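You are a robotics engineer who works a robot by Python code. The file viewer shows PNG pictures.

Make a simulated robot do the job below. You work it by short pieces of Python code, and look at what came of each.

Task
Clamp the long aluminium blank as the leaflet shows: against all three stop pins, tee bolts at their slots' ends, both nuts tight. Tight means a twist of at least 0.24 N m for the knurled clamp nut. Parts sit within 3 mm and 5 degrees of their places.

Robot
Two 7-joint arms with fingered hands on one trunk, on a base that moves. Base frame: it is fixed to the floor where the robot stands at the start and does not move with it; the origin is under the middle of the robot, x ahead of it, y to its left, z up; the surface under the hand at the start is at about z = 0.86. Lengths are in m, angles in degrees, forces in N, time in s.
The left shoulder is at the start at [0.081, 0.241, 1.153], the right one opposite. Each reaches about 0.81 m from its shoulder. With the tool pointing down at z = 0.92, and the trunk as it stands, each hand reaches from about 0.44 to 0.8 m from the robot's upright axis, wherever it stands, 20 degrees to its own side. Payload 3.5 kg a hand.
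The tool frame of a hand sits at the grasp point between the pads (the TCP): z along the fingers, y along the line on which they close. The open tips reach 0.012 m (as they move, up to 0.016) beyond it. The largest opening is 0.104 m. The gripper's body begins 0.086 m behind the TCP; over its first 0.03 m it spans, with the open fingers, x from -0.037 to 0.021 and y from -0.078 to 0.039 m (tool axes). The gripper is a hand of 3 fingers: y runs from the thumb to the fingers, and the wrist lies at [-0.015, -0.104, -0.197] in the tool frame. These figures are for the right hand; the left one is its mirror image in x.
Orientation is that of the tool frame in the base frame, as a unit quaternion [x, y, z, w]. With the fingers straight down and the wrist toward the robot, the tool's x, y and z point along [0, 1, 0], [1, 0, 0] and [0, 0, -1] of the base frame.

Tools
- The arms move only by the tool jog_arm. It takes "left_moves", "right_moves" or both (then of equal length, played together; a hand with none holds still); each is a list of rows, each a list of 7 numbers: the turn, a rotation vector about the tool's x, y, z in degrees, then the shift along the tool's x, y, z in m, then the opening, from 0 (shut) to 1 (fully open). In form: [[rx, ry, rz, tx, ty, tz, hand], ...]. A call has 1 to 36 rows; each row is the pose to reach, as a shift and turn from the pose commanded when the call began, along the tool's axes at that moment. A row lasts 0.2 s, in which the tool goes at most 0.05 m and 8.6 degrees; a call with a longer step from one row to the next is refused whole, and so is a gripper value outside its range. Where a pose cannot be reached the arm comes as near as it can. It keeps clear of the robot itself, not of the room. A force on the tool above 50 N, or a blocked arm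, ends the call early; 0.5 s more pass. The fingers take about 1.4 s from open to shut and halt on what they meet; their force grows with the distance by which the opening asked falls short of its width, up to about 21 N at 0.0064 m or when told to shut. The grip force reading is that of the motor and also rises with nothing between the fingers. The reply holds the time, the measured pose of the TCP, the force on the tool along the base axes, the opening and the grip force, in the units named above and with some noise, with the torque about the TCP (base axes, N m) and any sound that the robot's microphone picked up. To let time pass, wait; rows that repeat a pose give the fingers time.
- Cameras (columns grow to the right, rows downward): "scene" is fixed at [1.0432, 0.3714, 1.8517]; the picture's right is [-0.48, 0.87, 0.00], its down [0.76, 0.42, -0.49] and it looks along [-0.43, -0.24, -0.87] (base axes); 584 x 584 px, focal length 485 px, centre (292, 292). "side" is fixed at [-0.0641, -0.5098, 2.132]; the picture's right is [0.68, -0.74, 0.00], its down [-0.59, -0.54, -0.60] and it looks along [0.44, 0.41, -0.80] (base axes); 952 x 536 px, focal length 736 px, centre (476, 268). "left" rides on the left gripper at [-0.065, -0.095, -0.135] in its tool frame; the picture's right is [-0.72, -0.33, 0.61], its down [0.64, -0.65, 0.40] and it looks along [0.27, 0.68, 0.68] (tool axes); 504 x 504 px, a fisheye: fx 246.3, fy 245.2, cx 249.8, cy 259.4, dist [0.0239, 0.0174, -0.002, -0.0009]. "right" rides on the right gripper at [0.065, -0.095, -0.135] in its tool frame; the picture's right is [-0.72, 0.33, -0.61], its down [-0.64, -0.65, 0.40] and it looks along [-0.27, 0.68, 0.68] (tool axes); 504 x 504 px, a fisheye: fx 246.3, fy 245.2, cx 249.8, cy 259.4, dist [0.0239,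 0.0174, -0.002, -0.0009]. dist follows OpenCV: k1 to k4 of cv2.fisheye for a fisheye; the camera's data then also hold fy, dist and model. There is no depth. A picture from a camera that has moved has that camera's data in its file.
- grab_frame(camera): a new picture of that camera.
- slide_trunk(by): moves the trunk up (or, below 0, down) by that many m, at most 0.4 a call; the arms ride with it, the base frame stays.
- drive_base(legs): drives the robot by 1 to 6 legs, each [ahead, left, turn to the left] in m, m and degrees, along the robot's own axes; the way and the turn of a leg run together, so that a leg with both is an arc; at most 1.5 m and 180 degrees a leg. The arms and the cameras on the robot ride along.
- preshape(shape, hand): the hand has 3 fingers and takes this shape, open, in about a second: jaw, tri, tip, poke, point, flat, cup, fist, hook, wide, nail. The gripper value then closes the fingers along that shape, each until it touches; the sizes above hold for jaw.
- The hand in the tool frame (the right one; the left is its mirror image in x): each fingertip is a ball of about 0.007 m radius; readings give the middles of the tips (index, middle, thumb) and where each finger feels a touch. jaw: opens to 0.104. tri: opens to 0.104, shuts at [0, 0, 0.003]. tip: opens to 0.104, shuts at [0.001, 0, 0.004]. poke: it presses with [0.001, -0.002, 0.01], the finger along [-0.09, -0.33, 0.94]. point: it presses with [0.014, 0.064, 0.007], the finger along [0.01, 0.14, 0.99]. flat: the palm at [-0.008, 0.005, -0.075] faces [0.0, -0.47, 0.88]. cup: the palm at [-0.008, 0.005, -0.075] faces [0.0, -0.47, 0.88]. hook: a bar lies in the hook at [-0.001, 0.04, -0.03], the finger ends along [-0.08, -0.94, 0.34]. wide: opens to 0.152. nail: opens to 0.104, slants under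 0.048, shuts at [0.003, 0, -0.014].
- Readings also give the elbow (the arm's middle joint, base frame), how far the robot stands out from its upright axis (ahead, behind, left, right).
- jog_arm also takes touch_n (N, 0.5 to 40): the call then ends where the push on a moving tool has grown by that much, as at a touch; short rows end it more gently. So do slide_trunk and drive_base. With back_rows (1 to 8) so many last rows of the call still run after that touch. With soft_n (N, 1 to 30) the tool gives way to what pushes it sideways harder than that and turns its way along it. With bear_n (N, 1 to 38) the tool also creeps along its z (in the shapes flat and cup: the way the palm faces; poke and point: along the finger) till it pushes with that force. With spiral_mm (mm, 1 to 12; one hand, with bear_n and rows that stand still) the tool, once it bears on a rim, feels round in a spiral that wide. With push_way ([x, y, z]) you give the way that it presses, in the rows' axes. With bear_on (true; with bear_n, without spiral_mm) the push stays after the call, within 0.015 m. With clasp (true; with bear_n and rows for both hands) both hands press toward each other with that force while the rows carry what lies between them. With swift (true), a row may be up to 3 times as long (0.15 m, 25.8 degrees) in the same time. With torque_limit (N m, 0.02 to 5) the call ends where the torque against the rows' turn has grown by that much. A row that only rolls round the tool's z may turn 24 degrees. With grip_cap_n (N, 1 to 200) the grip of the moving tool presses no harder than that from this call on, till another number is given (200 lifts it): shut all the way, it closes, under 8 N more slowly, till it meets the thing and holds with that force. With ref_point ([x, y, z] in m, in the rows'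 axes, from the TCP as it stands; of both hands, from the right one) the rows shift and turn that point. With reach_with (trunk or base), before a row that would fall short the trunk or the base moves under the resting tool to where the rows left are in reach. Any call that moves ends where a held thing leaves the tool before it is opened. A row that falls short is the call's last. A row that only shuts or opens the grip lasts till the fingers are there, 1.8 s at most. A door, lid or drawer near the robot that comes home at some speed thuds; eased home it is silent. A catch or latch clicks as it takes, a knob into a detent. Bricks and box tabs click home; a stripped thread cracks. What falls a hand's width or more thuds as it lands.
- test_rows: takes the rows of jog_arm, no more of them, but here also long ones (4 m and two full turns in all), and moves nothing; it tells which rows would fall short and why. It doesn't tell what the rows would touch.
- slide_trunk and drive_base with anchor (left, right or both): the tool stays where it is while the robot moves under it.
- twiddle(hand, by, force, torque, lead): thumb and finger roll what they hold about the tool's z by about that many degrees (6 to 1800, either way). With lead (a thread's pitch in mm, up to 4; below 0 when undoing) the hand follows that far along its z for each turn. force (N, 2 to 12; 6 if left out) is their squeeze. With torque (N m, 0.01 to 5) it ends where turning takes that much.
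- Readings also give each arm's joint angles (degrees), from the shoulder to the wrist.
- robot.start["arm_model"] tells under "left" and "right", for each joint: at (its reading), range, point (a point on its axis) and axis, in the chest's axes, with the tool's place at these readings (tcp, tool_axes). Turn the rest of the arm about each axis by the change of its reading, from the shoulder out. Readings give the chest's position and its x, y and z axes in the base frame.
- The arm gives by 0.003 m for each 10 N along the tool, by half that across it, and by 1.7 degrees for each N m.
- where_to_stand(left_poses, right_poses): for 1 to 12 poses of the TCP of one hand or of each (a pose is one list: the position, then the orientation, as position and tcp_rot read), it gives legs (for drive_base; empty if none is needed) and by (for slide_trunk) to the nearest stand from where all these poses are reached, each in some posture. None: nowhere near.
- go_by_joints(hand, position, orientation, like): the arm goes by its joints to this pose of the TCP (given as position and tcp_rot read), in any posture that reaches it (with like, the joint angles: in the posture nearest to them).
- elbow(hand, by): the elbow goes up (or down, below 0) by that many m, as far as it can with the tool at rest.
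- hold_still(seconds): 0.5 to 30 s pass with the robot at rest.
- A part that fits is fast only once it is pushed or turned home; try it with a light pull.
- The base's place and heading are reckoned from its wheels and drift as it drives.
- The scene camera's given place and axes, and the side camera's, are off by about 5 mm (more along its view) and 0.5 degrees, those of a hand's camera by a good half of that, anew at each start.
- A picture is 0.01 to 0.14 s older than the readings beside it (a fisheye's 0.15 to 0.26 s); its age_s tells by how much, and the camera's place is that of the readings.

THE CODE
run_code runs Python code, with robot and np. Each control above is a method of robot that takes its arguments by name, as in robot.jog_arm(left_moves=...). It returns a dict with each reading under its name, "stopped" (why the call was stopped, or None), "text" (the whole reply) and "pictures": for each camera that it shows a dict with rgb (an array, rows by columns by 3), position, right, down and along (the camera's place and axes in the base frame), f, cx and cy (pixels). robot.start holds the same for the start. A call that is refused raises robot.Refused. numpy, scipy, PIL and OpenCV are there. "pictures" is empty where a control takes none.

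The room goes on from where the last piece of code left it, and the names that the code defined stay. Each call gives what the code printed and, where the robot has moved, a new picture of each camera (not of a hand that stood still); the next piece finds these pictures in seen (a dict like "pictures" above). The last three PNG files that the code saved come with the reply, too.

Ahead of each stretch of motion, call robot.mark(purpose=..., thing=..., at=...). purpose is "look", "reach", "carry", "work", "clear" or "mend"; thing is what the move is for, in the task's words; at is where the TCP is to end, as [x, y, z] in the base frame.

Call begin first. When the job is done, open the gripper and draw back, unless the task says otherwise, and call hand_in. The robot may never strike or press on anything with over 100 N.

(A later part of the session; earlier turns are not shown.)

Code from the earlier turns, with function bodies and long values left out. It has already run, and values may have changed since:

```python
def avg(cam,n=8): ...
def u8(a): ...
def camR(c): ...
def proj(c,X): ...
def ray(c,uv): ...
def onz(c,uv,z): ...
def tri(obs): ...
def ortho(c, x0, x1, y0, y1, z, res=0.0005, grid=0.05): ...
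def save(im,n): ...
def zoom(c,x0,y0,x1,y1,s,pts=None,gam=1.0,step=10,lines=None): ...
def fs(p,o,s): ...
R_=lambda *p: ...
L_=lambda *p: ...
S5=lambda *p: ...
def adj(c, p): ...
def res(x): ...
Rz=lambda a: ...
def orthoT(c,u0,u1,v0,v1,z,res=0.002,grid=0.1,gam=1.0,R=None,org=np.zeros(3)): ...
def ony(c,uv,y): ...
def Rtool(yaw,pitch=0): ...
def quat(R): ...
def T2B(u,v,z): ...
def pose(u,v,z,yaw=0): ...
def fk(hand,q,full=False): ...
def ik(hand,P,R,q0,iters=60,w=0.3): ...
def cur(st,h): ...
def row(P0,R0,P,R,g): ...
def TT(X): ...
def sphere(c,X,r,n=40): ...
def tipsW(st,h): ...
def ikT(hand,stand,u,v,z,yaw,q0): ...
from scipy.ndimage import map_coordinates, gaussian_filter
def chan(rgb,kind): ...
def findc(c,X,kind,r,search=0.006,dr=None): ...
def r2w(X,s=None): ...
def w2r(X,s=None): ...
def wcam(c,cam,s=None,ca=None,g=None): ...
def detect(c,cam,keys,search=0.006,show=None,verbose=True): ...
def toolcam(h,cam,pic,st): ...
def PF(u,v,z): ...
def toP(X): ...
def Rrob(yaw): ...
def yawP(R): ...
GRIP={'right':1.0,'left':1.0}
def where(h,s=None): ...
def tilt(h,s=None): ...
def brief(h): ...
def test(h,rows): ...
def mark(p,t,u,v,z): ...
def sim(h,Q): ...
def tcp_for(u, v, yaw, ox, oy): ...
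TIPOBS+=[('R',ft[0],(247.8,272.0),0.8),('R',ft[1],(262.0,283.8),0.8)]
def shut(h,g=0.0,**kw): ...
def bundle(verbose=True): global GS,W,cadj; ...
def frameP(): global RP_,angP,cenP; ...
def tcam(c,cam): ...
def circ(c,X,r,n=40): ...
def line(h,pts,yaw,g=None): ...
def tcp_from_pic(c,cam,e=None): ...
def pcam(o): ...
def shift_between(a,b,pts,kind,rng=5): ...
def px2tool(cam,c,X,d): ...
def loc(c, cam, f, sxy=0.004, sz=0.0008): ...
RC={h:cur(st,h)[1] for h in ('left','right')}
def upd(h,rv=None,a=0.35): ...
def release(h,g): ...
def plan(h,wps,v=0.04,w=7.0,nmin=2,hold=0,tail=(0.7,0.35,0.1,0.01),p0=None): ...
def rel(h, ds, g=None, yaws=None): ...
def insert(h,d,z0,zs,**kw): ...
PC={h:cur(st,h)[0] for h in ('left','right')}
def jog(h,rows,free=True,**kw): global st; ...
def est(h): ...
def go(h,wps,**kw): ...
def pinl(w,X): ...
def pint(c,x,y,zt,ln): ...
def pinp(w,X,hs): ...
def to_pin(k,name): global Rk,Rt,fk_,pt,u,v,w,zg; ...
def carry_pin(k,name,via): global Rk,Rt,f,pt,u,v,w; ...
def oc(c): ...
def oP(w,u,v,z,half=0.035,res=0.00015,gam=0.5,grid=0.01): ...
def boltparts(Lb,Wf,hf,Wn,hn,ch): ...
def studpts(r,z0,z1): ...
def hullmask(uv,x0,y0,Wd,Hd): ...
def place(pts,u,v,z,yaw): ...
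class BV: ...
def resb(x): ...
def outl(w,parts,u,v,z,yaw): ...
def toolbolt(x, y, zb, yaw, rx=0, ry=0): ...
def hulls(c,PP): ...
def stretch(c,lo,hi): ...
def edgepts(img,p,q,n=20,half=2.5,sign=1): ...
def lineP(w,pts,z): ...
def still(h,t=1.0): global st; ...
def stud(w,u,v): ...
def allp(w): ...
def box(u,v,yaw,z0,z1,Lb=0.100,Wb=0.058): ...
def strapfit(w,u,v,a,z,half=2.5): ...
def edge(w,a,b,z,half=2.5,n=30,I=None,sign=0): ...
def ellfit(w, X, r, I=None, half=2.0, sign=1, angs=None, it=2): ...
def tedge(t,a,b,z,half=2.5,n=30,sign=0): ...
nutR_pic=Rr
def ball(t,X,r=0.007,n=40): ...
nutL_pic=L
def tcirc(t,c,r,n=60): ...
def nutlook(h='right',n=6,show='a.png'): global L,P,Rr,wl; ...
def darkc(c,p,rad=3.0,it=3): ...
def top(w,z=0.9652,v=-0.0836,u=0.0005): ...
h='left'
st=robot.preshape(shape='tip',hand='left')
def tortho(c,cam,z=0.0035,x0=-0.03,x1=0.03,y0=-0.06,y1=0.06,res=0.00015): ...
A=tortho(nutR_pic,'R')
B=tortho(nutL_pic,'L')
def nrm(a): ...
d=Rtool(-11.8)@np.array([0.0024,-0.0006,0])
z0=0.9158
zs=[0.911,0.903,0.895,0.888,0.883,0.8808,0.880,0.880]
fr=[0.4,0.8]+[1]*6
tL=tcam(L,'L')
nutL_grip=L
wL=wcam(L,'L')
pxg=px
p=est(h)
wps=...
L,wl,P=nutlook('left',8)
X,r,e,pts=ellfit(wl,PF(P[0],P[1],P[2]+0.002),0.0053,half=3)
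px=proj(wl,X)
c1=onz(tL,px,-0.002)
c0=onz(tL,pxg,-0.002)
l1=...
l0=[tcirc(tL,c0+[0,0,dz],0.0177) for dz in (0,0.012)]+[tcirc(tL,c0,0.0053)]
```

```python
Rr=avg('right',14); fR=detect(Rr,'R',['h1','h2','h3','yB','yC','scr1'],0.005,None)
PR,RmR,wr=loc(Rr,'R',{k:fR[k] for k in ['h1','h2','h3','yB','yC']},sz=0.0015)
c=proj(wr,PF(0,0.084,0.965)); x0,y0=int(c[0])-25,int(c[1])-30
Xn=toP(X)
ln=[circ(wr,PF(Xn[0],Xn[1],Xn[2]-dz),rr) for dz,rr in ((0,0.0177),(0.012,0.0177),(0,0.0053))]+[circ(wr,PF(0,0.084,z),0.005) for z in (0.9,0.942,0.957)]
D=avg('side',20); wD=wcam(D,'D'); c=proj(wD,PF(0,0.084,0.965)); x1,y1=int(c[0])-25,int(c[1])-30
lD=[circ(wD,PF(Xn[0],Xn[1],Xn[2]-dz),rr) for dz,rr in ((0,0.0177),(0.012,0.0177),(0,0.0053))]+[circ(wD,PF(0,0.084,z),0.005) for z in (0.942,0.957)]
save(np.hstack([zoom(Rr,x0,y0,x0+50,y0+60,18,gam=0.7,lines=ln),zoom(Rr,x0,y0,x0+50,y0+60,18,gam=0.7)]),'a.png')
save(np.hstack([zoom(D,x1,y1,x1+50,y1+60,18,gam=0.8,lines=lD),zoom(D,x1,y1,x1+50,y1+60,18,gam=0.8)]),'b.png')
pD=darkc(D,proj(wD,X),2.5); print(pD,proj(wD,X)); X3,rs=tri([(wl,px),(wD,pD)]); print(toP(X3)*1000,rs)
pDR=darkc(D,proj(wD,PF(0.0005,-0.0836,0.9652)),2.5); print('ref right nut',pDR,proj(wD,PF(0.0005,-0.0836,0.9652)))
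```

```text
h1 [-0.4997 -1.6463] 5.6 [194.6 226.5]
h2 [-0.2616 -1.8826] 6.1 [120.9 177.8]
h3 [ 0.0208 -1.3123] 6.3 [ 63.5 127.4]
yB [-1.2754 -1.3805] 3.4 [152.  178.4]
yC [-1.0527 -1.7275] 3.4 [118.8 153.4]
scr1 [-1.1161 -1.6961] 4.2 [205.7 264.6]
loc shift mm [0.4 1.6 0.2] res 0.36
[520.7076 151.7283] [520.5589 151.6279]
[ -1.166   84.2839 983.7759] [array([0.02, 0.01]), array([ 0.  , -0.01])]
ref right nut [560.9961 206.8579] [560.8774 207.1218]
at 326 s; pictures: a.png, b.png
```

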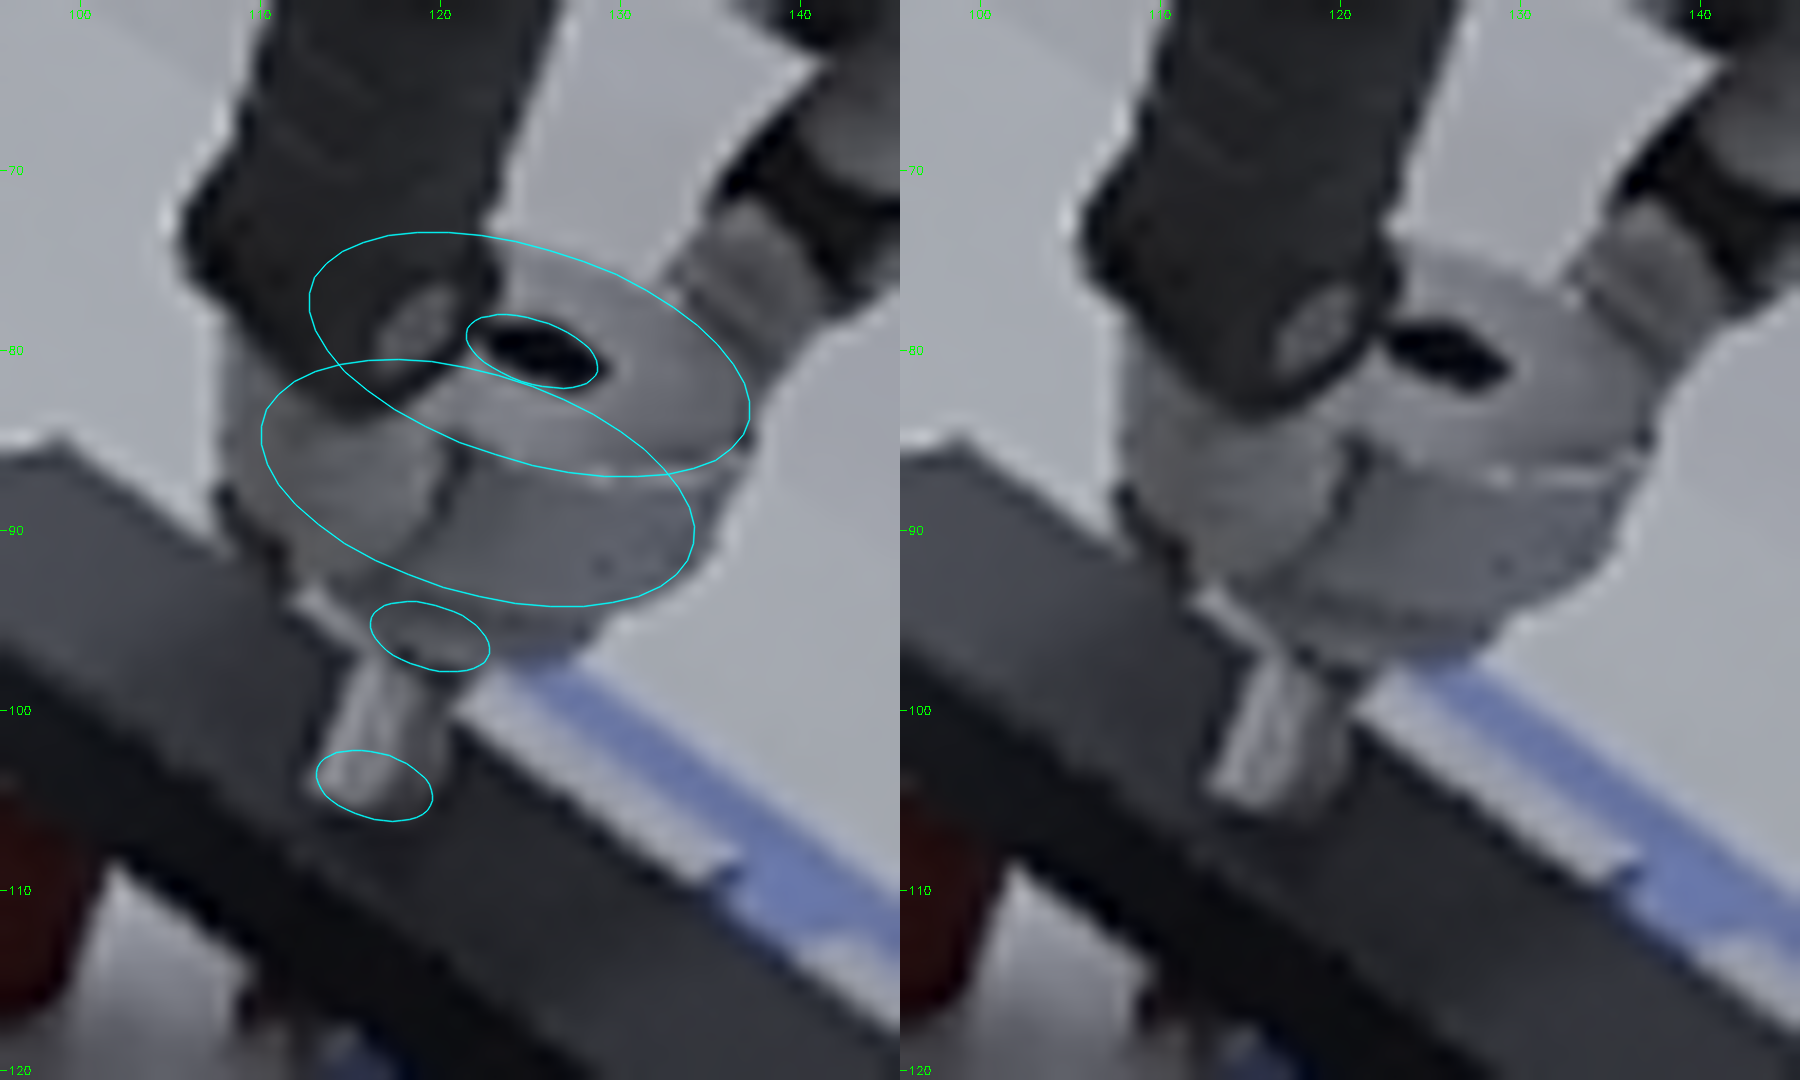

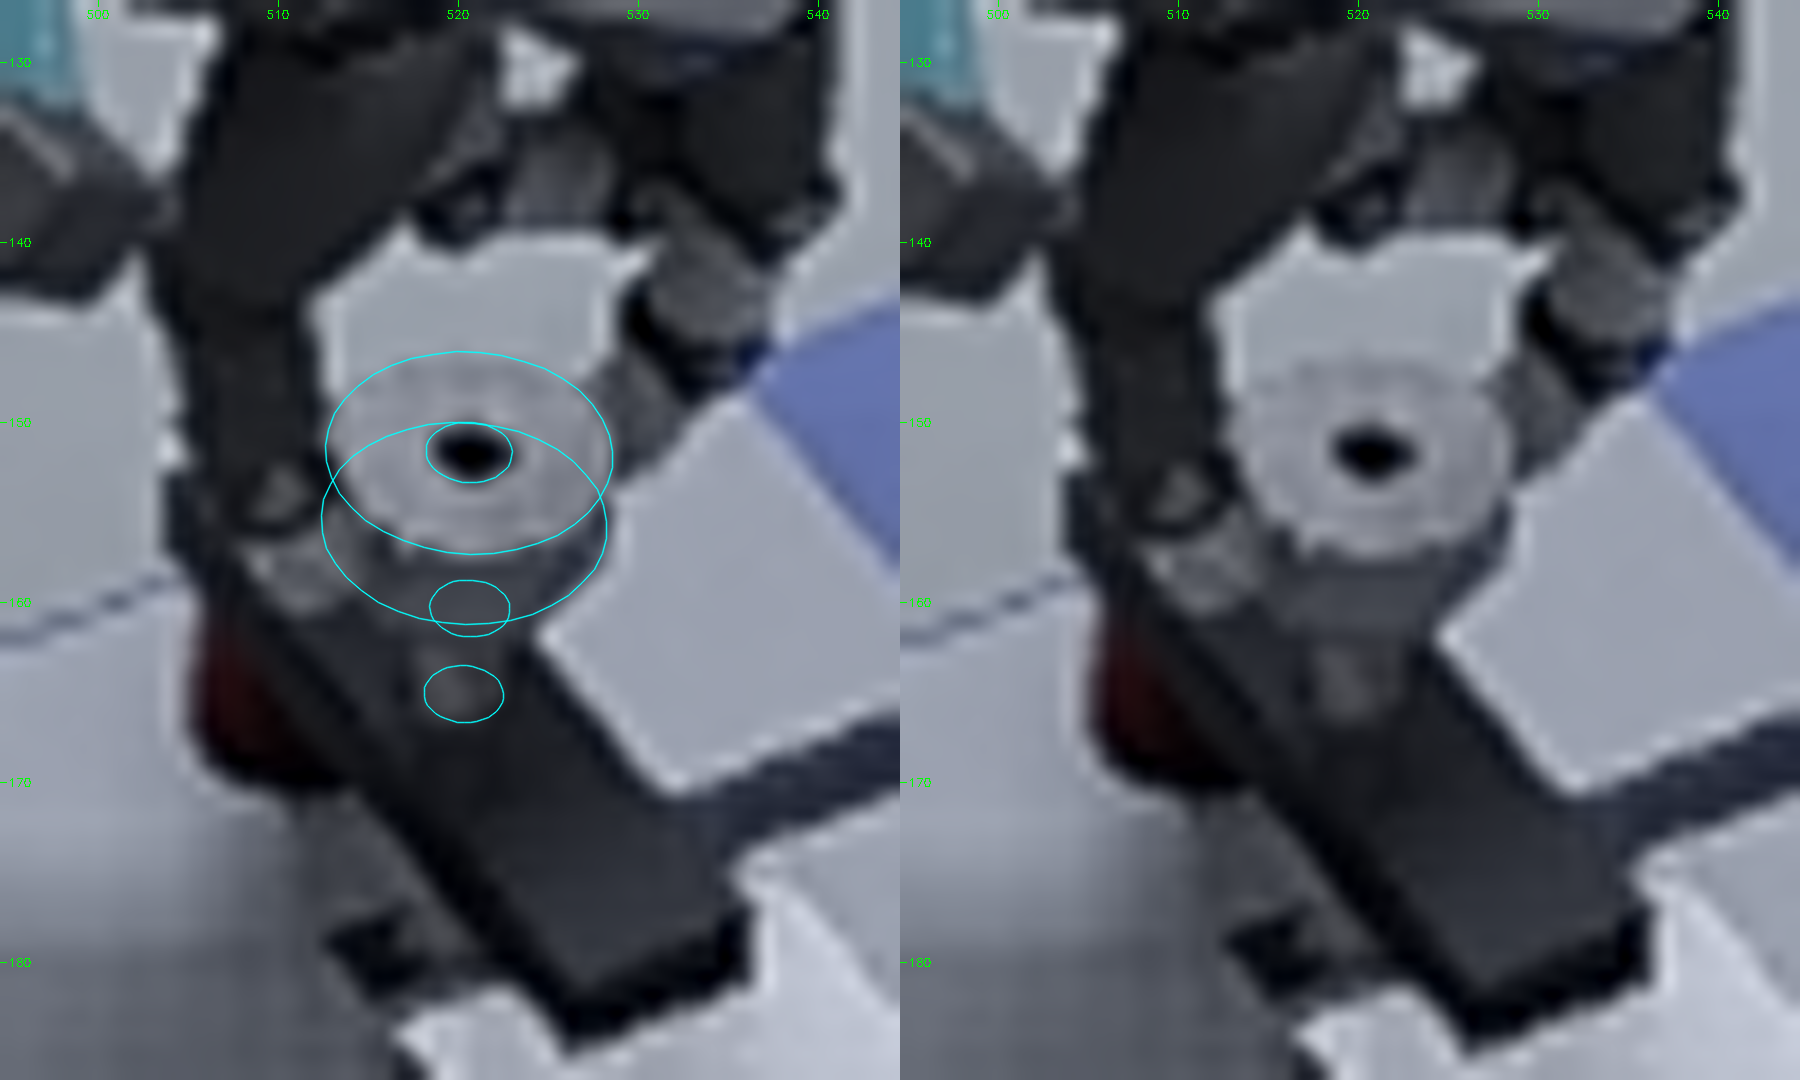

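```python
z0=0.983
insert(h,(0.0005,0.0),z0,[0.9815,0.980,0.978,0.9765,0.975,0.9735,0.972,0.9705,0.969,0.967,0.965,0.963],touch_n=2.0)
L,wl,P=nutlook('left',6); Rr=avg('right',8)
X,r,e,pts=ellfit(wl,PF(P[0]-0.0015,P[1],P[2]+0.001),0.0053,half=3); px=proj(wl,X); print('hole',toP(X)*1000,r*1000,e,px,onz(tL,px,-0.001)*1000)
c1=onz(tL,px,-0.001); l1=[tcirc(tL,c1+[0,0,dz],0.0177) for dz in (0,0.012)]+[tcirc(tL,c1,0.0053)]+[circ(wl,PF(0,0.084,z),0.005) for z in (0.9,)]
pR=darkc(Rr,proj(wr,X),3); X3,rs=tri([(wl,px),(wr,pR)]); print('tri',toP(X3)*1000,rs)
save(np.hstack([zoom(L,222,255,322,355,10,gam=0.7,lines=l1),zoom(Rr,x0-5,y0+5,x0+45,y0+55,20,gam=0.7)]),'a.png')
```

```text
t 328.5 left at [  2.1  83.9 968.8] yaw 0.1 tilt [0.29 0.21] F [0.1 0.6 0.6] M [0.0, -0.02, 0.02] w 0.0277 gf 8.9 stop stopped in row 11 (left hand): the force on the tool changed by as much as was asked; the commanded pose now lies on the row's line, as far along as the tool got q [105.6, 8.5, -97.4, 61.8, 66.2, -65.9, 60.4] elb [-0.297  0.302  1.174]
   > left_touch: [[0.0009, 0.0165, 0.0044], -, [-0.0001, -0.0188, 0.0032]]
   > left joints allow a turn about the tool's z of: [60.0, -40.0]
   > stopped in row 11 (left hand): the force on the tool changed by as much as was asked; the commanded pose now lies on the row's line, as far along as the tool got
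   est [  1.6  84.4 968.8] 0.1
loc shift mm [ 1.  -0.8  0.8] res 0.56
TCP [  0.7174  84.0496 968.8319] yaw -0.04
hole [ -0.9154  84.1749 969.8319] 5.415155060988209 0.13687661248296626 [254.3008 306.6502] [ 0.128  -1.6243 -1.    ]
tri [ -2.5753  82.7551 972.2603] [array([ 0.18, -0.28]), array([-0.15, -0.07])]
at 328 s; pictures: scene, left, side, a.png
```

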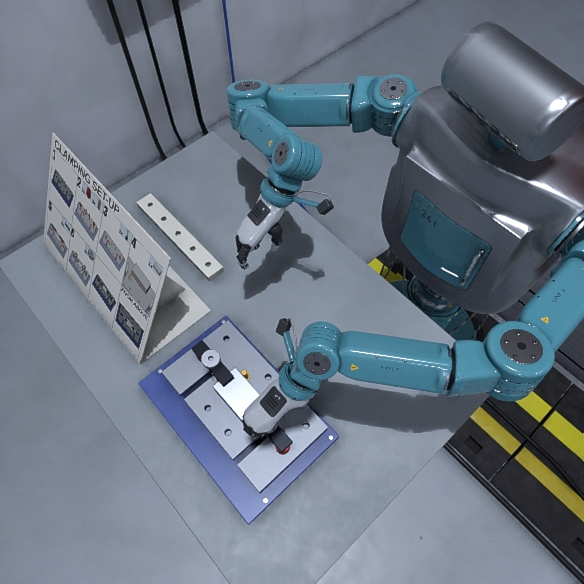

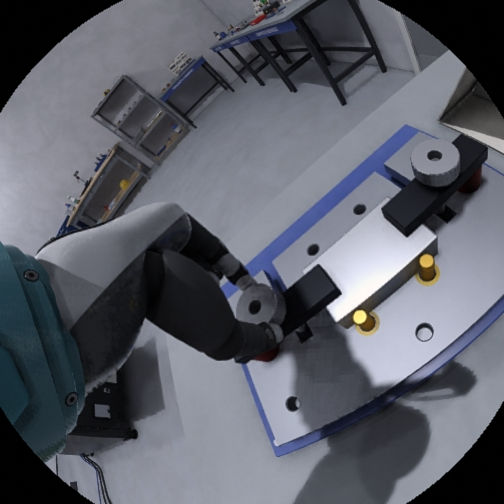

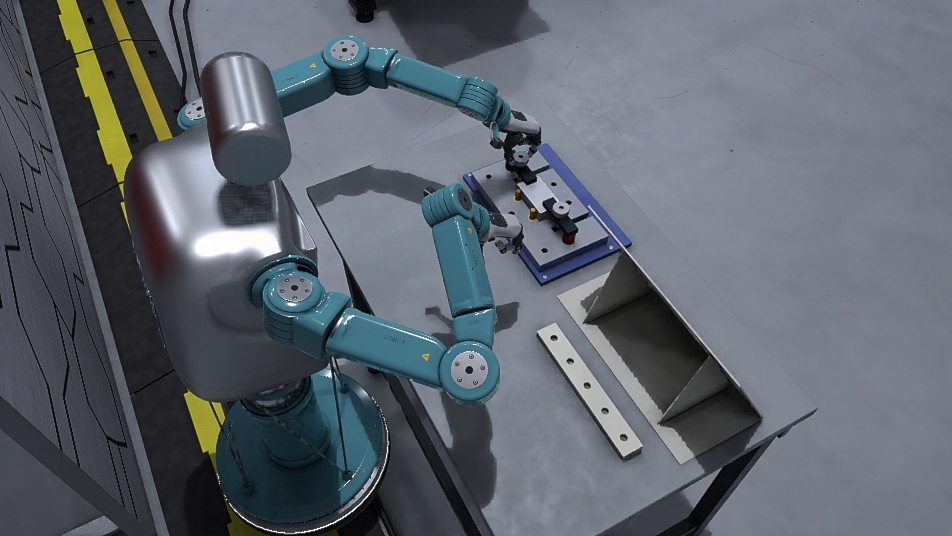

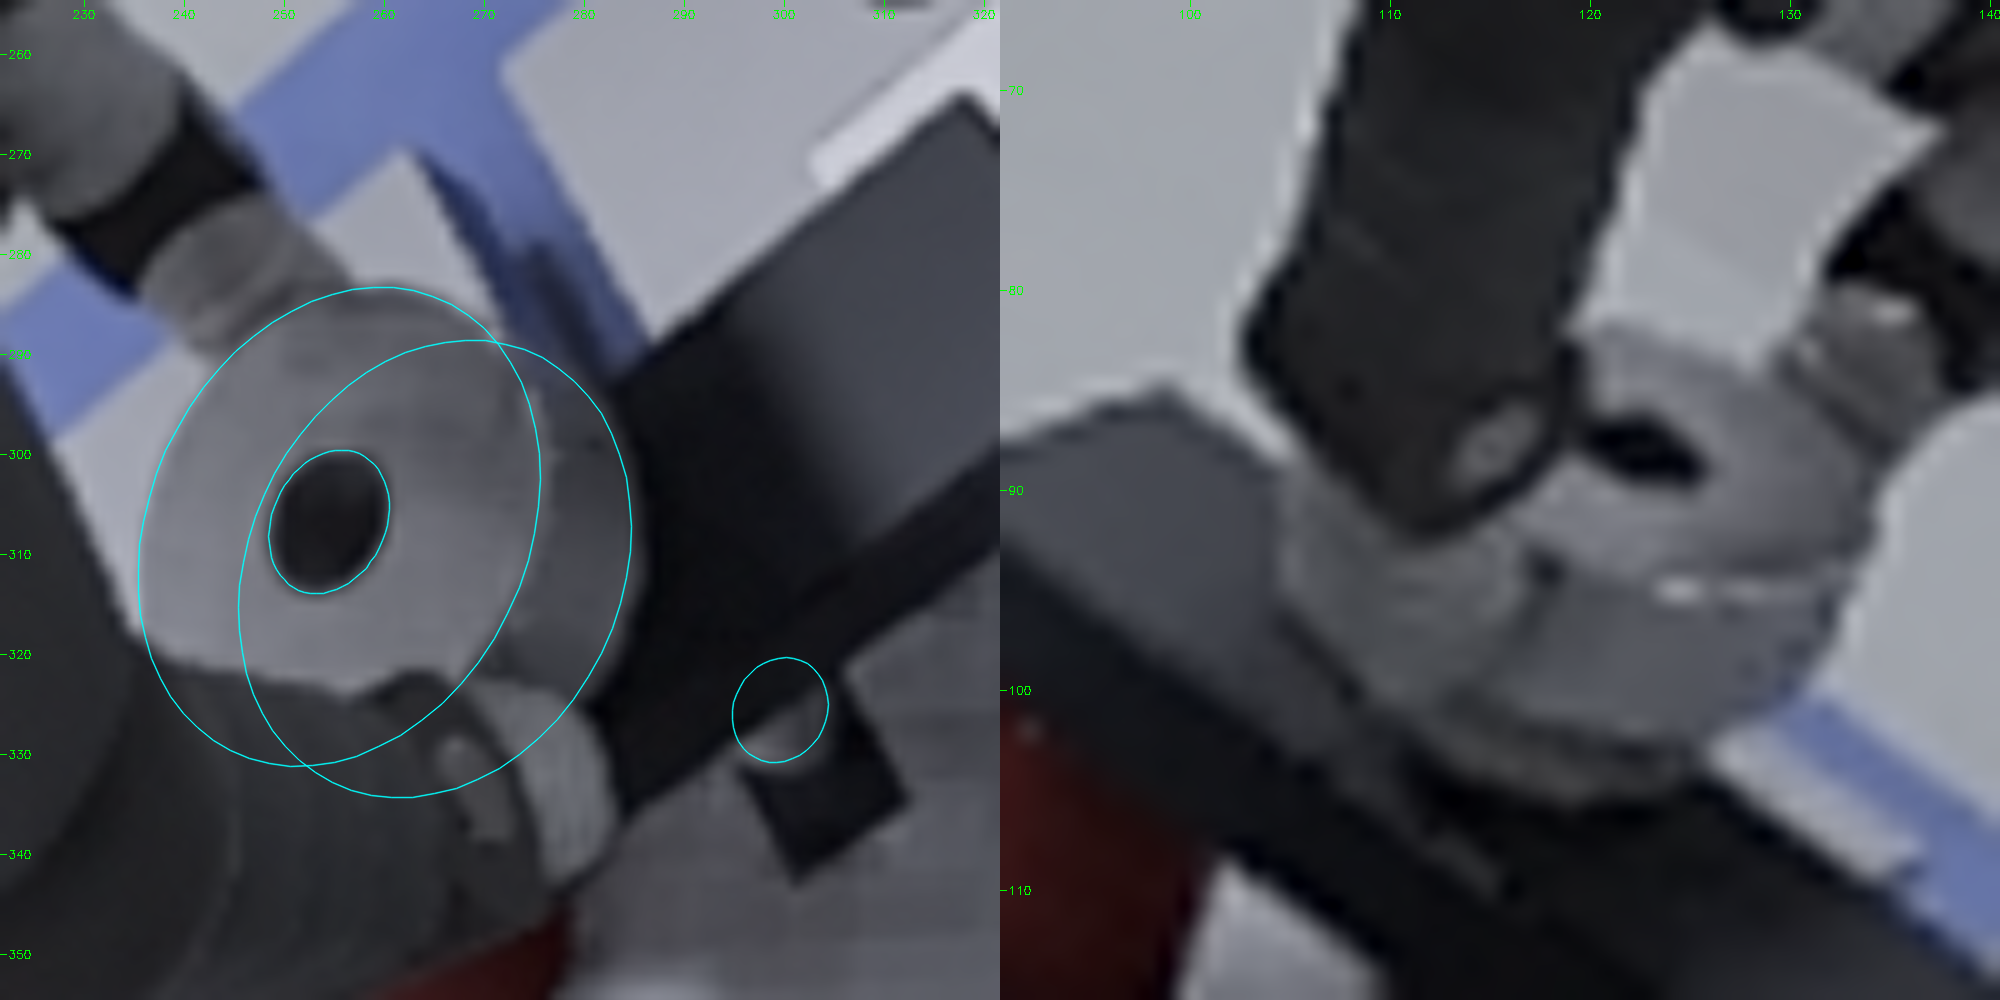

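```python
mark('work','knurled clamp nut (left)',0,0.084,0.963)
st=robot.twiddle(hand='left',by=360,force=6,torque=0.1,lead=1.5)
PC[h],RC[h]=cur(st,h); brief(h); print(st['left_fingertips'])
L,wl,P=nutlook('left',6); Rr=avg('right',6); D=avg('side',8); wD=wcam(D,'D')
X,r,e,pts=ellfit(wl,PF(-0.0004,0.0843,0.9685),0.0053,half=3); px=proj(wl,X); print('hole',toP(X)*1000,r*1000,e,px,onz(tL,px,P[2]-0.9685)*1000)
pD=darkc(D,proj(wD,X),2.5); X3,rs=tri([(wl,px),(wD,pD)]); print('tri D',toP(X3)*1000,rs)
pR2=darkc(Rr,proj(wr,X),3); print(pR,pR2)
save(np.hstack([zoom(L,222,255,322,355,10,gam=0.7,lines=[circ(wl,X,r),circ(wl,PF(0,0.084,0.9),0.005)]),zoom(Rr,x0-5,y0+5,x0+45,y0+55,20,gam=0.7)]),'a.png')
```

```text
t 350.9 left at [  1.6  83.6 968.9] yaw 0.1 tilt [0.29 0.21] F [0.3 0.2 0.4] M [-0.01, -0.02, -0.03] w 0.0384 gf 0.1 stop None q [105.4, 8.6, -97.4, 62.0, 66.1, -65.9, 60.6] elb [-0.296  0.304  1.177]
   > fingers rolled: 358.0
   > strokes: 11
[[-0.0022, 0.0255, 0.0037], [0.0094, -0.003, -0.0515], [0.0018, -0.0281, 0.003]]
loc shift mm [-0.1 -0.4 -0.2] res 0.61
TCP [  0.0407  84.1454 967.9253] yaw 0.06
hole [ -0.2286  84.0738 968.5   ] 5.3730249650300745 0.1714248078446189 [254.2241 305.1848] [-0.0697 -0.2661 -0.5747]
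tri D [ -0.1238  84.1407 968.4045] [array([-0.04, -0.02]), array([-0.01,  0.01])]
[122.4157  88.0282] [122.1509  89.2073]
at 351 s; pictures: scene, left, side, a.png
```

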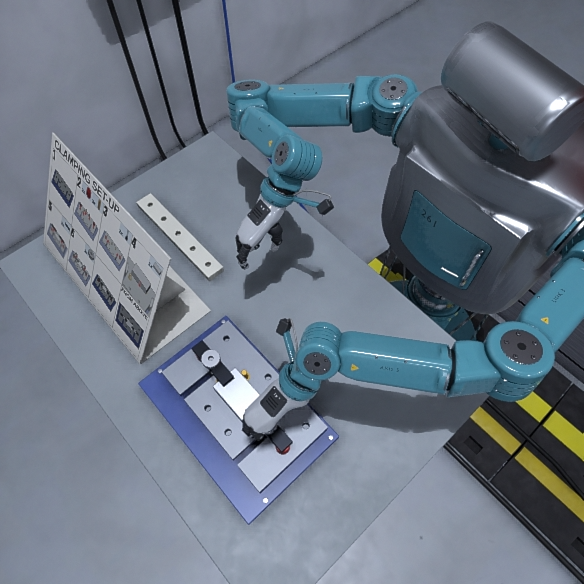

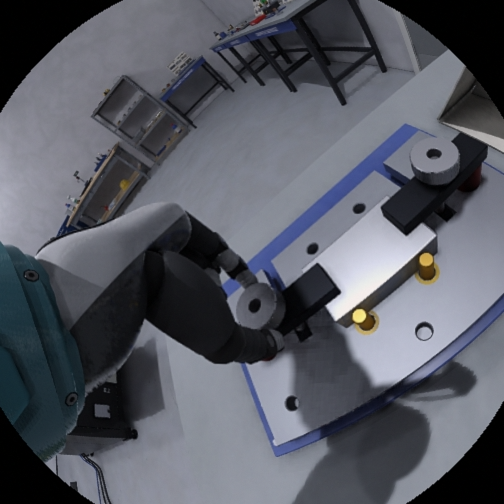

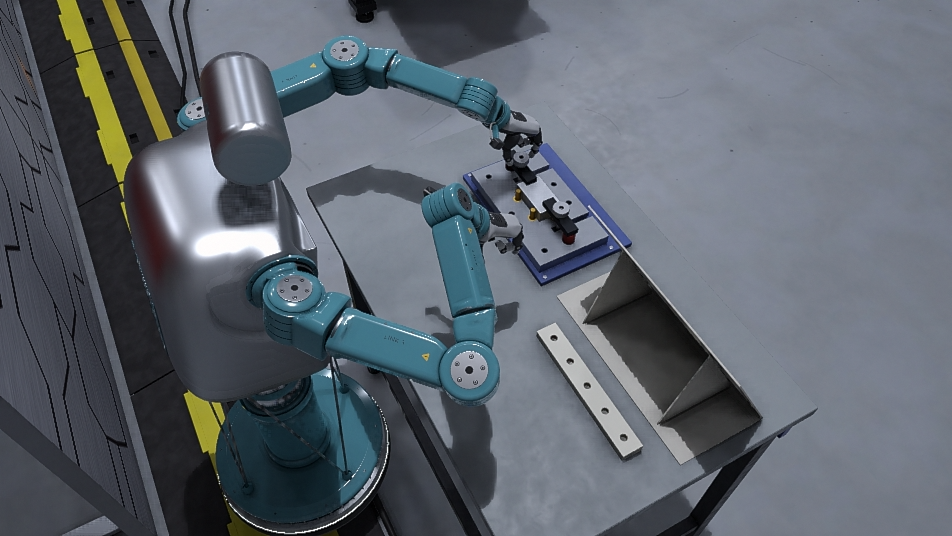

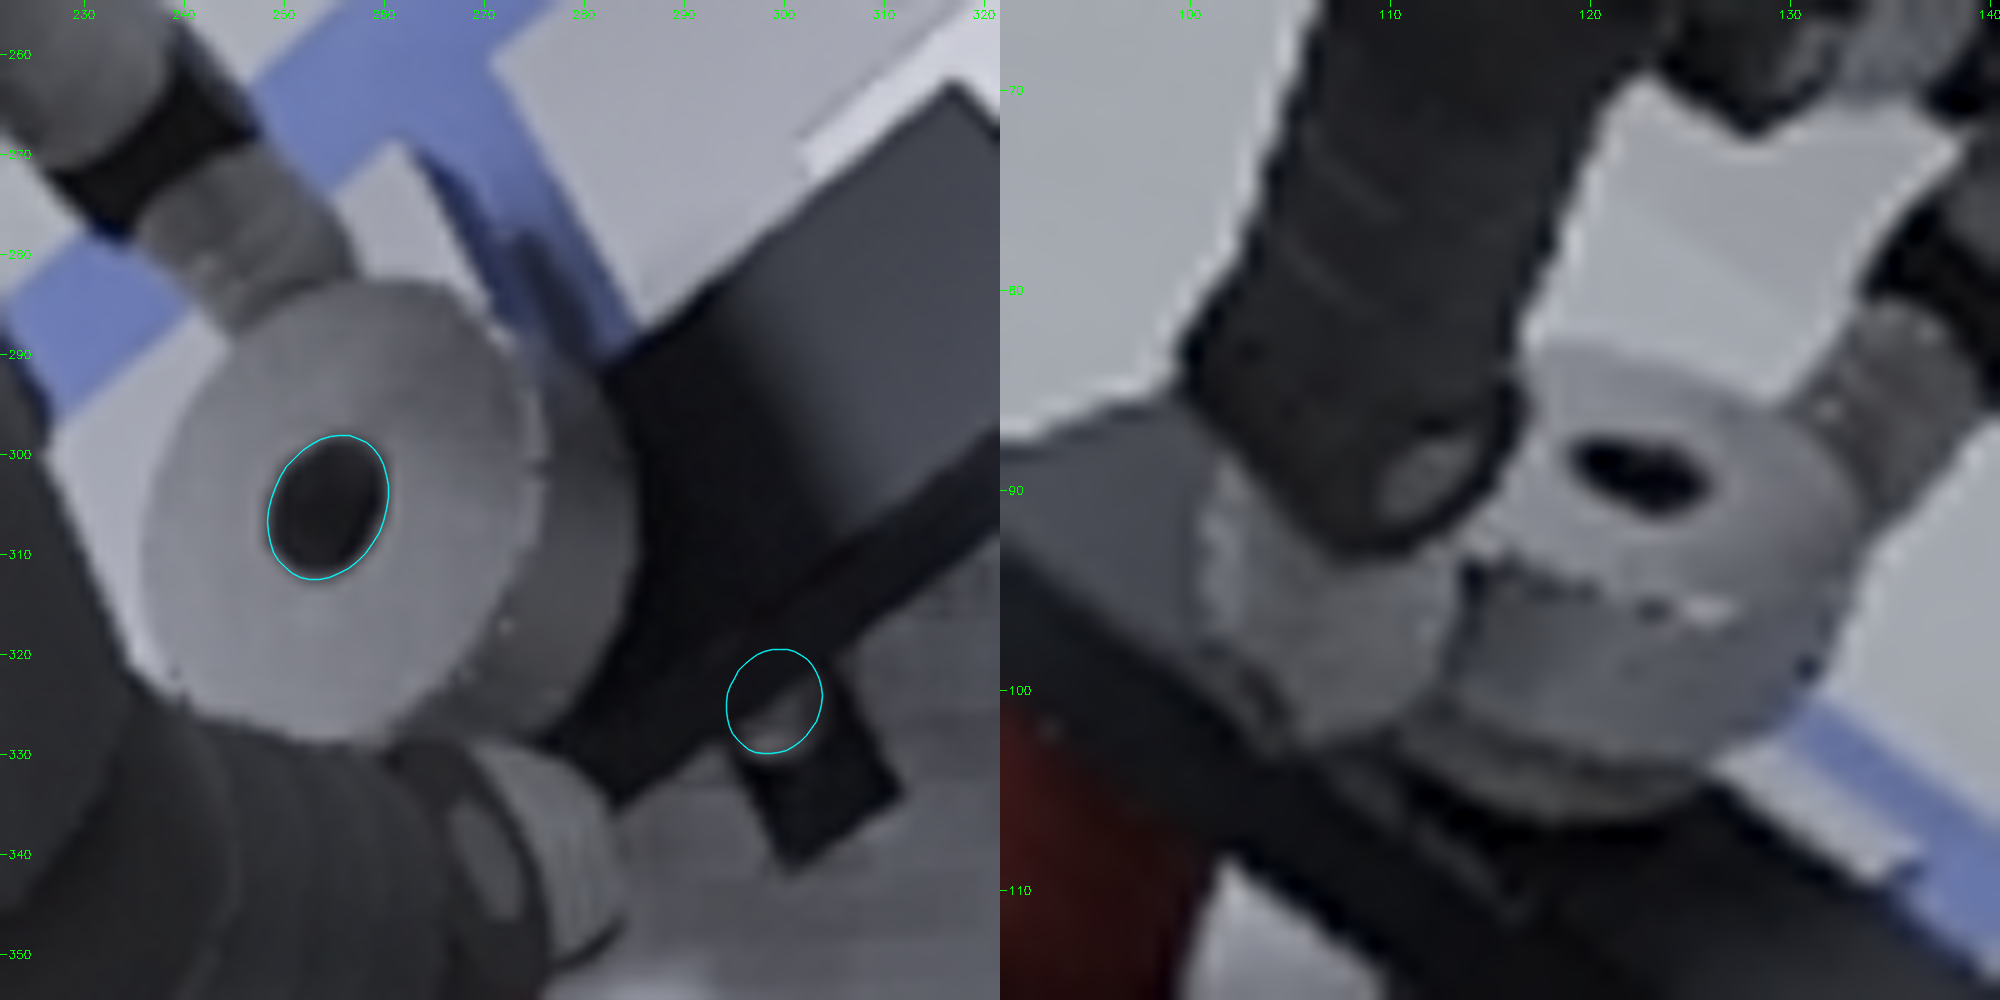

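```python
st=robot.twiddle(hand='left',by=1080,force=6,torque=0.1,lead=1.5)
PC[h],RC[h]=cur(st,h); brief(h); print(st['left_fingertips'])
L,wl,P=nutlook('left',6); Rr=avg('right',6); D=avg('side',8); wD=wcam(D,'D')
X,r,e,pts=ellfit(wl,PF(-0.0002,0.0841,0.9652),0.0053,half=3); px=proj(wl,X); print('hole',toP(X)*1000,r*1000,e,px,onz(tL,px,P[2]-0.9652)*1000)
pD=darkc(D,proj(wD,X),2.5); X3,rs=tri([(wl,px),(wD,pD)]); print('tri D',toP(X3)*1000,rs)
pR3=darkc(Rr,proj(wr,X),3); print(pR2,pR3)
save(np.hstack([zoom(L,222,255,322,355,10,gam=0.7,lines=[circ(wl,X,r),circ(wl,PF(0,0.084,0.9),0.005)]),zoom(Rr,x0-5,y0+5,x0+45,y0+55,20,gam=0.7)]),'a.png')
```

```text
t 388.9 left at [  1.5  83.7 965.6] yaw 0.1 tilt [0.29 0.21] F [ 0.5 -0.7  0. ] M [-0.03, 0.01, 0.0] w 0.0299 gf 0.1 stop the twist at the wrist rose to the torque asked for q [105.1, 8.6, -97.5, 62.0, 65.8, -65.7, 60.7] elb [-0.295  0.304  1.175]
   > left_mean force: [0.54, 0.02, 0.73]
   > right_mean force: [-0.04, 0.05, 0.02]
   > fingers rolled: 714.0
   > strokes: 18
[[-0.0107, 0.0237, 0.0044], [0.0081, -0.0036, -0.0496], [0.0112, -0.0241, 0.0045]]
loc shift mm [-0.1  0.1 -0. ] res 0.56
TCP [  0.2898  84.3409 964.8009] yaw 0.04
hole [ -0.5126  84.016  965.2   ] 5.326054246498478 0.1570826117650723 [254.8813 305.6199] [-0.3217 -0.7977 -0.3991]
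tri D [ -0.125   84.2674 964.7926] [array([-0.09, -0.06]), array([-0.02,  0.03])]
[122.1509  89.2073] [121.3096  91.0072]
at 389 s; pictures: scene, left, side, a.png
```

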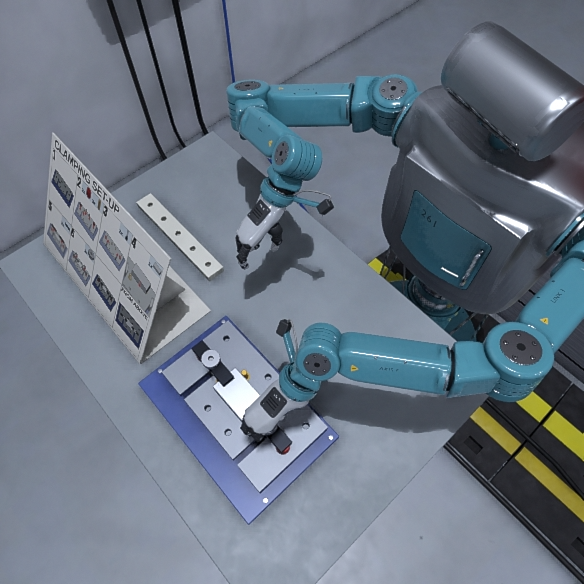

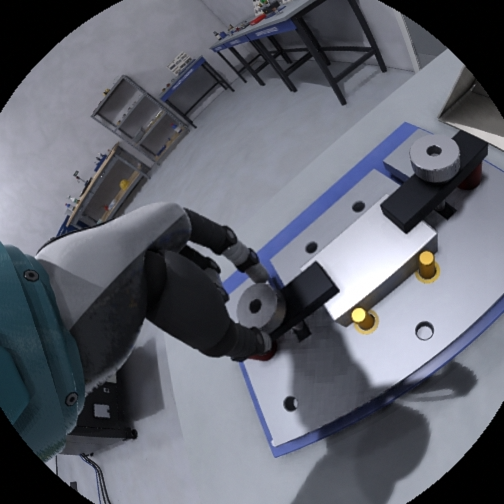

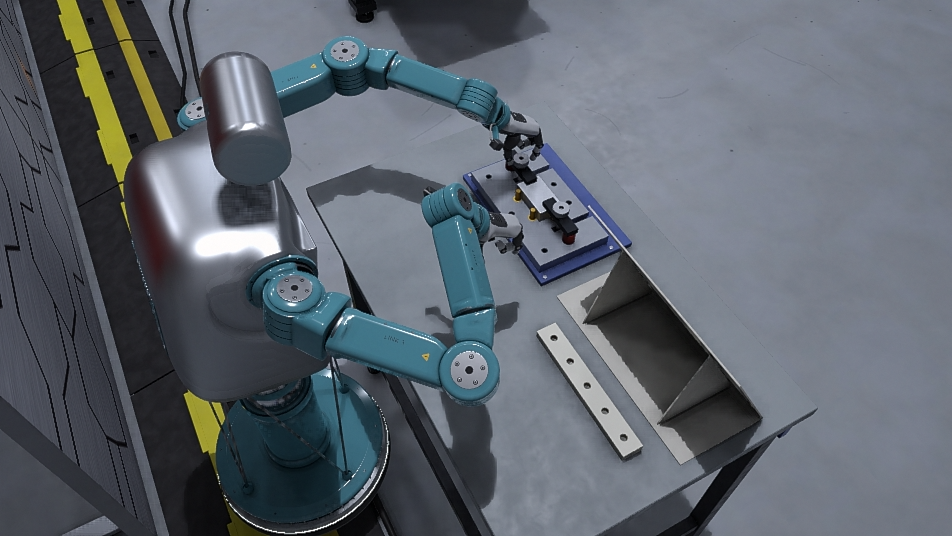

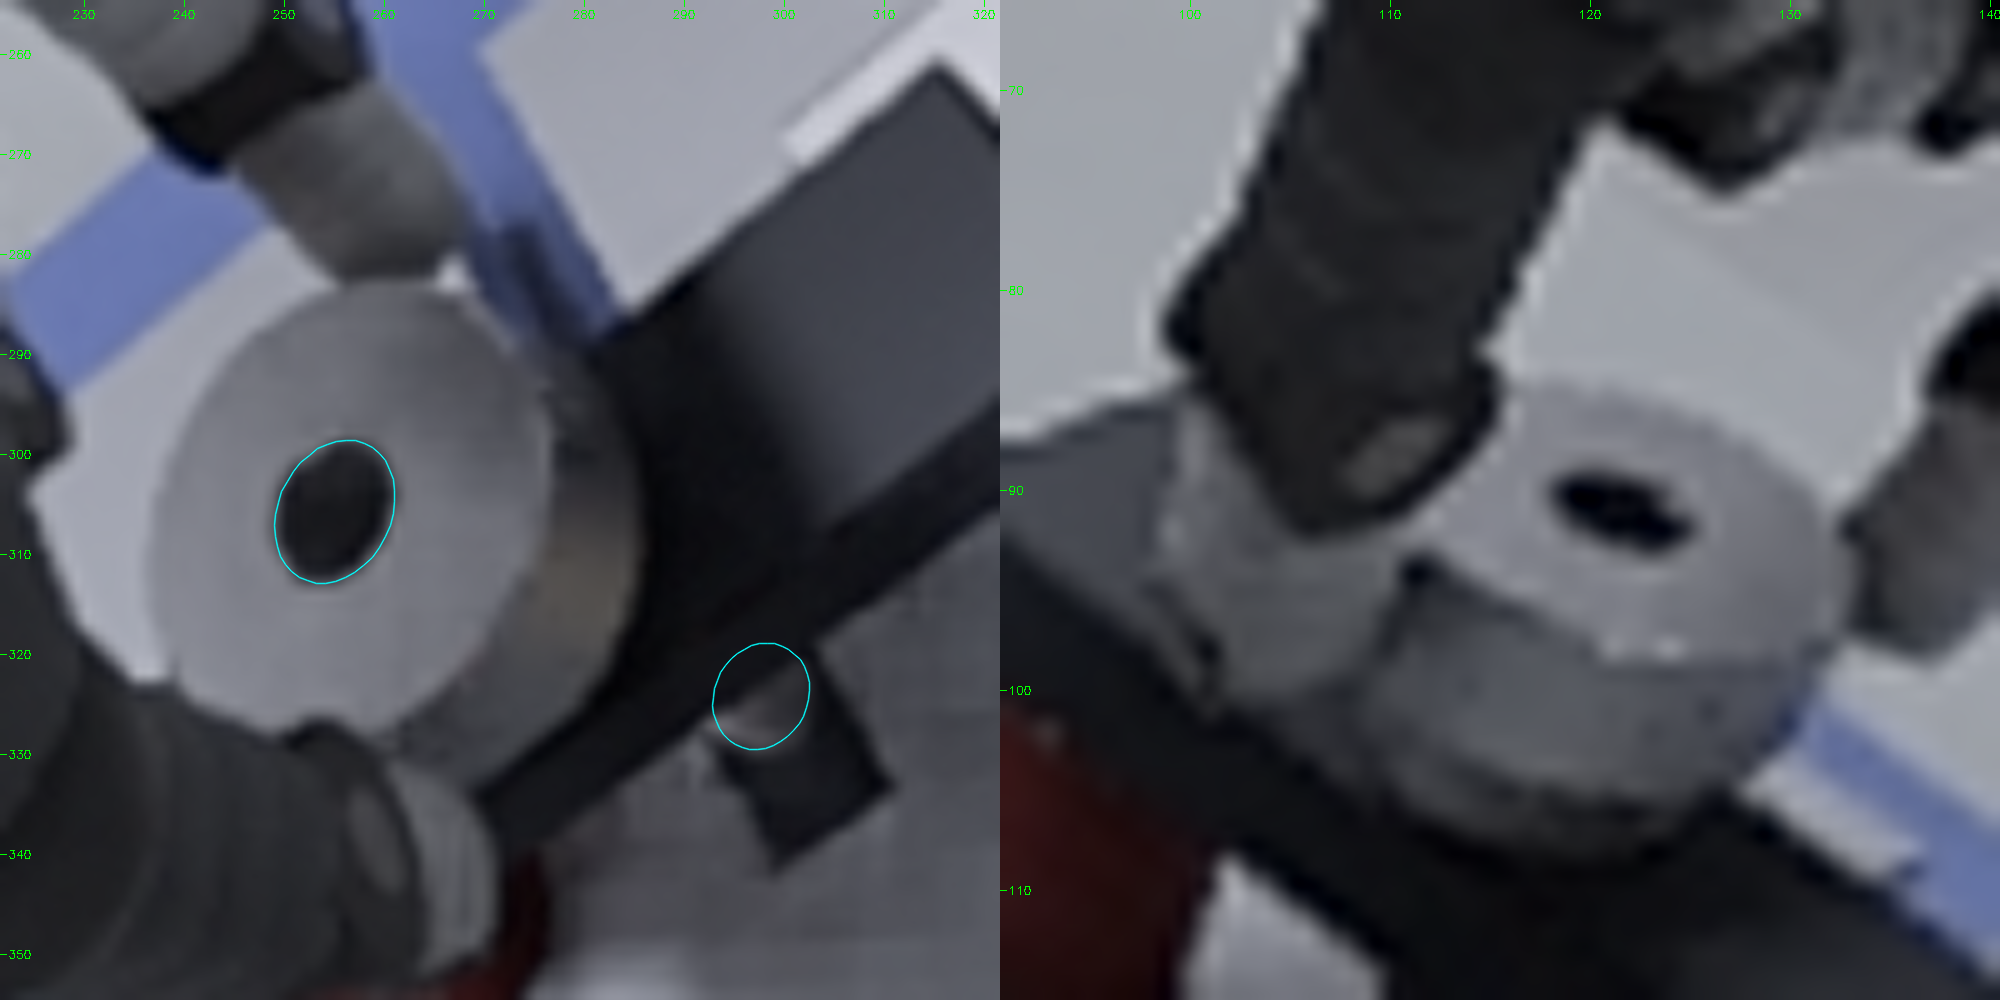

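```python
GRIP[h]=0.38
rows=[[0,0,-2,0,-0.0002,0.0005,0.45],[0,0,-8,0.0002,-0.0004,0.0015,0.45],[0,0,-13,0.0003,-0.0005,0.002,0.45],[0,0,-15,0.0003,-0.0005,0.002,0.42],[0,0,-15,0.0003,-0.0005,0.002,0.42]]
assert test(h,rows)
jog(h,rows); print(st['left_fingertips'])
L,wl,P=nutlook('left',4)
X,r,e,pts=ellfit(wl,PF(-0.0002,0.0841,0.965),0.0053,half=3); px=proj(wl,X); ct=onz(tL,px,P[2]-0.965); print('hole',toP(X)*1000,r*1000,e,px,ct*1000)
rows2=[[0,0,a,0,0,0,0.0] for a in np.r_[1,np.arange(3,70,2.0)]]
print(robot.test_rows(left_moves=rows2)['text'][:300])
```

```text
5 rows: every row is in reach
t 390.6 left at [  1.3  84.8 962.6] yaw 14.9 tilt [ 0.15 -0.21] F [ 0.5 -0.7  0.1] M [-0.03, -0.02, -0.01] w 0.0434 gf 0.0 stop None q [105.1, 3.7, -98.2, 57.5, 63.0, -73.7, 74.3] elb [-0.294  0.278  1.175]
   > left joints allow a turn about the tool's z of: [80.0, -30.0]
   est [  1.1  84.2 963.3] 15.0
[[0.0001, 0.0291, 0.0036], [0.0092, -0.0041, -0.0479], [0.0006, -0.0303, 0.0032]]
loc shift mm [-1.  -0.6  0.9] res 0.77
TCP [ -0.4391  84.4296 962.0935] yaw 14.87
hole [ -0.593   83.8914 965.    ] 5.320737034403154 0.1909062121716267 [252.671  303.9633] [-0.4844 -0.279  -2.9065]
every row is in reach
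left fingertips at the last pose, as now bent (base frame): [[0.879, 0.192, 0.959], [0.878, 0.226, 1.01], [0.862, 0.248, 0.96]]
at 391 s; pictures: scene, left, side
```

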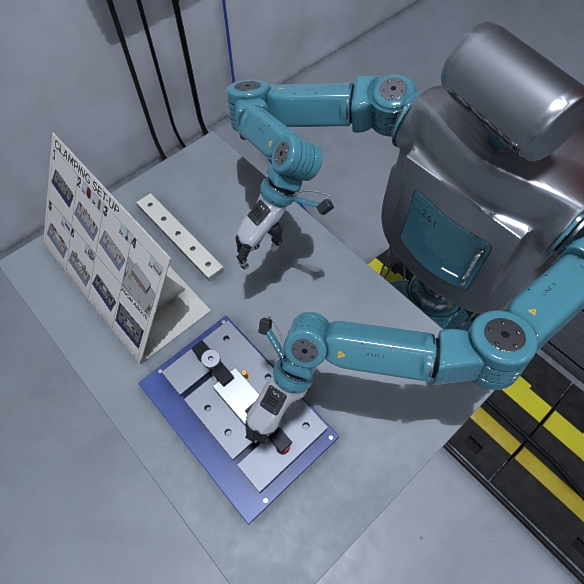

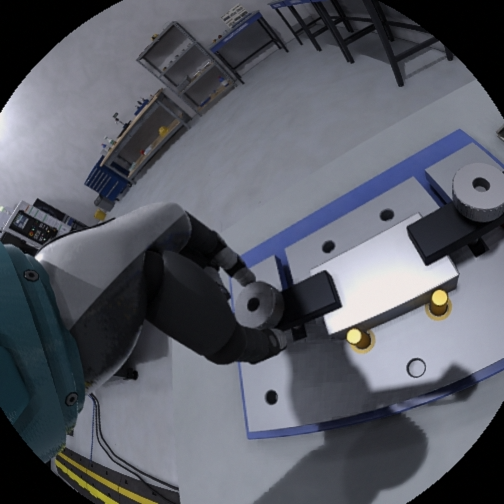

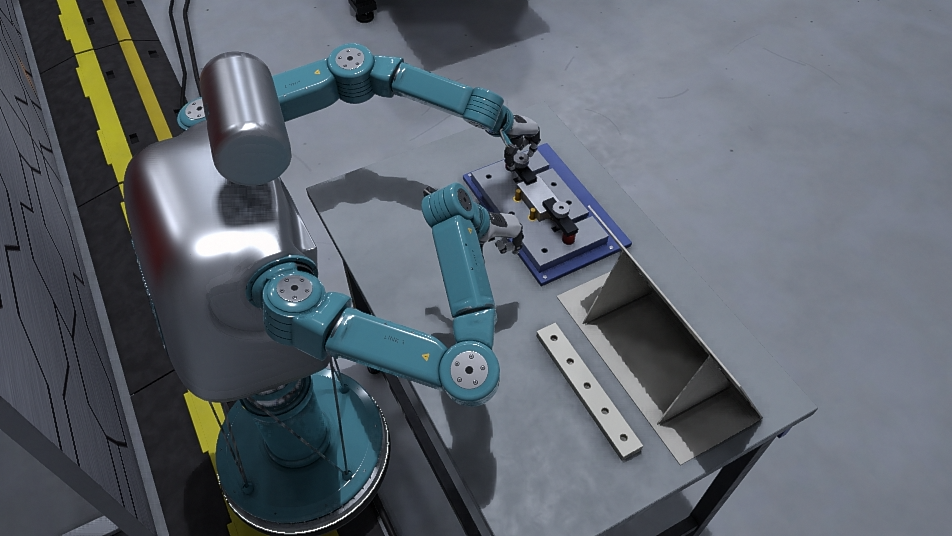

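```python
jog(h,[[0,0,0,0,0,0,0.0]],grip_cap_n=200)
print(st['left_fingertips'])
st=robot.jog_arm(left_moves=rows2,torque_limit=0.33); PC[h],RC[h]=cur(st,h); brief(h); print(st['left_fingertips'])
L=avg('left',3)
save(zoom(L,190,240,330,370,8,gam=0.7),'a.png')
```

```text
t 392.2 left at [  0.6  82.9 962.9] yaw 14.8 tilt [ 0.05 -0.16] F [ 2.1 -1.4 -0.1] M [0.03, 0.04, -0.07] w 0.0286 gf 20.9 stop None q [105.1, 3.7, -98.1, 57.4, 63.0, -73.5, 74.2] elb [-0.294  0.278  1.175]
   > left_mean force: [0.8, -0.8, -0.08]
   > left_touch: [[0.0007, 0.0179, 0.0045], -, [0.0012, -0.017, 0.0028]]
   > right_mean force: [0.0, 0.07, -0.19]
   > left joints allow a turn about the tool's z of: [80.0, -30.0]
   est [  0.9  83.8 963.2] 14.9
[[0.0012, 0.0217, 0.0035], [0.0086, -0.0048, -0.0532], [0.0002, -0.022, 0.003]]
t 397.4 left at [ -0.5  86.  963.3] yaw -19.2 tilt [0.41 0.08] F [-0.9 -0.2  0.6] M [0.0, -0.02, 0.27] w 0.0297 gf 20.8 stop stopped in row 19 (left hand): the torque grew by the amount asked; the commanded pose is now the measured one q [102.1, 13.0, -93.3, 62.6, 71.8, -57.0, 36.8] elb [-0.3    0.328  1.164]
   > left_touch: [[-0.0037, 0.0185, 0.0046], -, [-0.0027, -0.0171, 0.0032]]
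   > left joints allow a turn about the tool's z of: [40.0, -60.0]
   > stopped in row 19 (left hand): the torque grew by the amount asked; the commanded pose is now the measured one
[[-0.0042, 0.0214, 0.0039], [0.008, -0.0017, -0.0585], [-0.0019, -0.0222, 0.0033]]
at 397 s; pictures: scene, left, side, a.png
```

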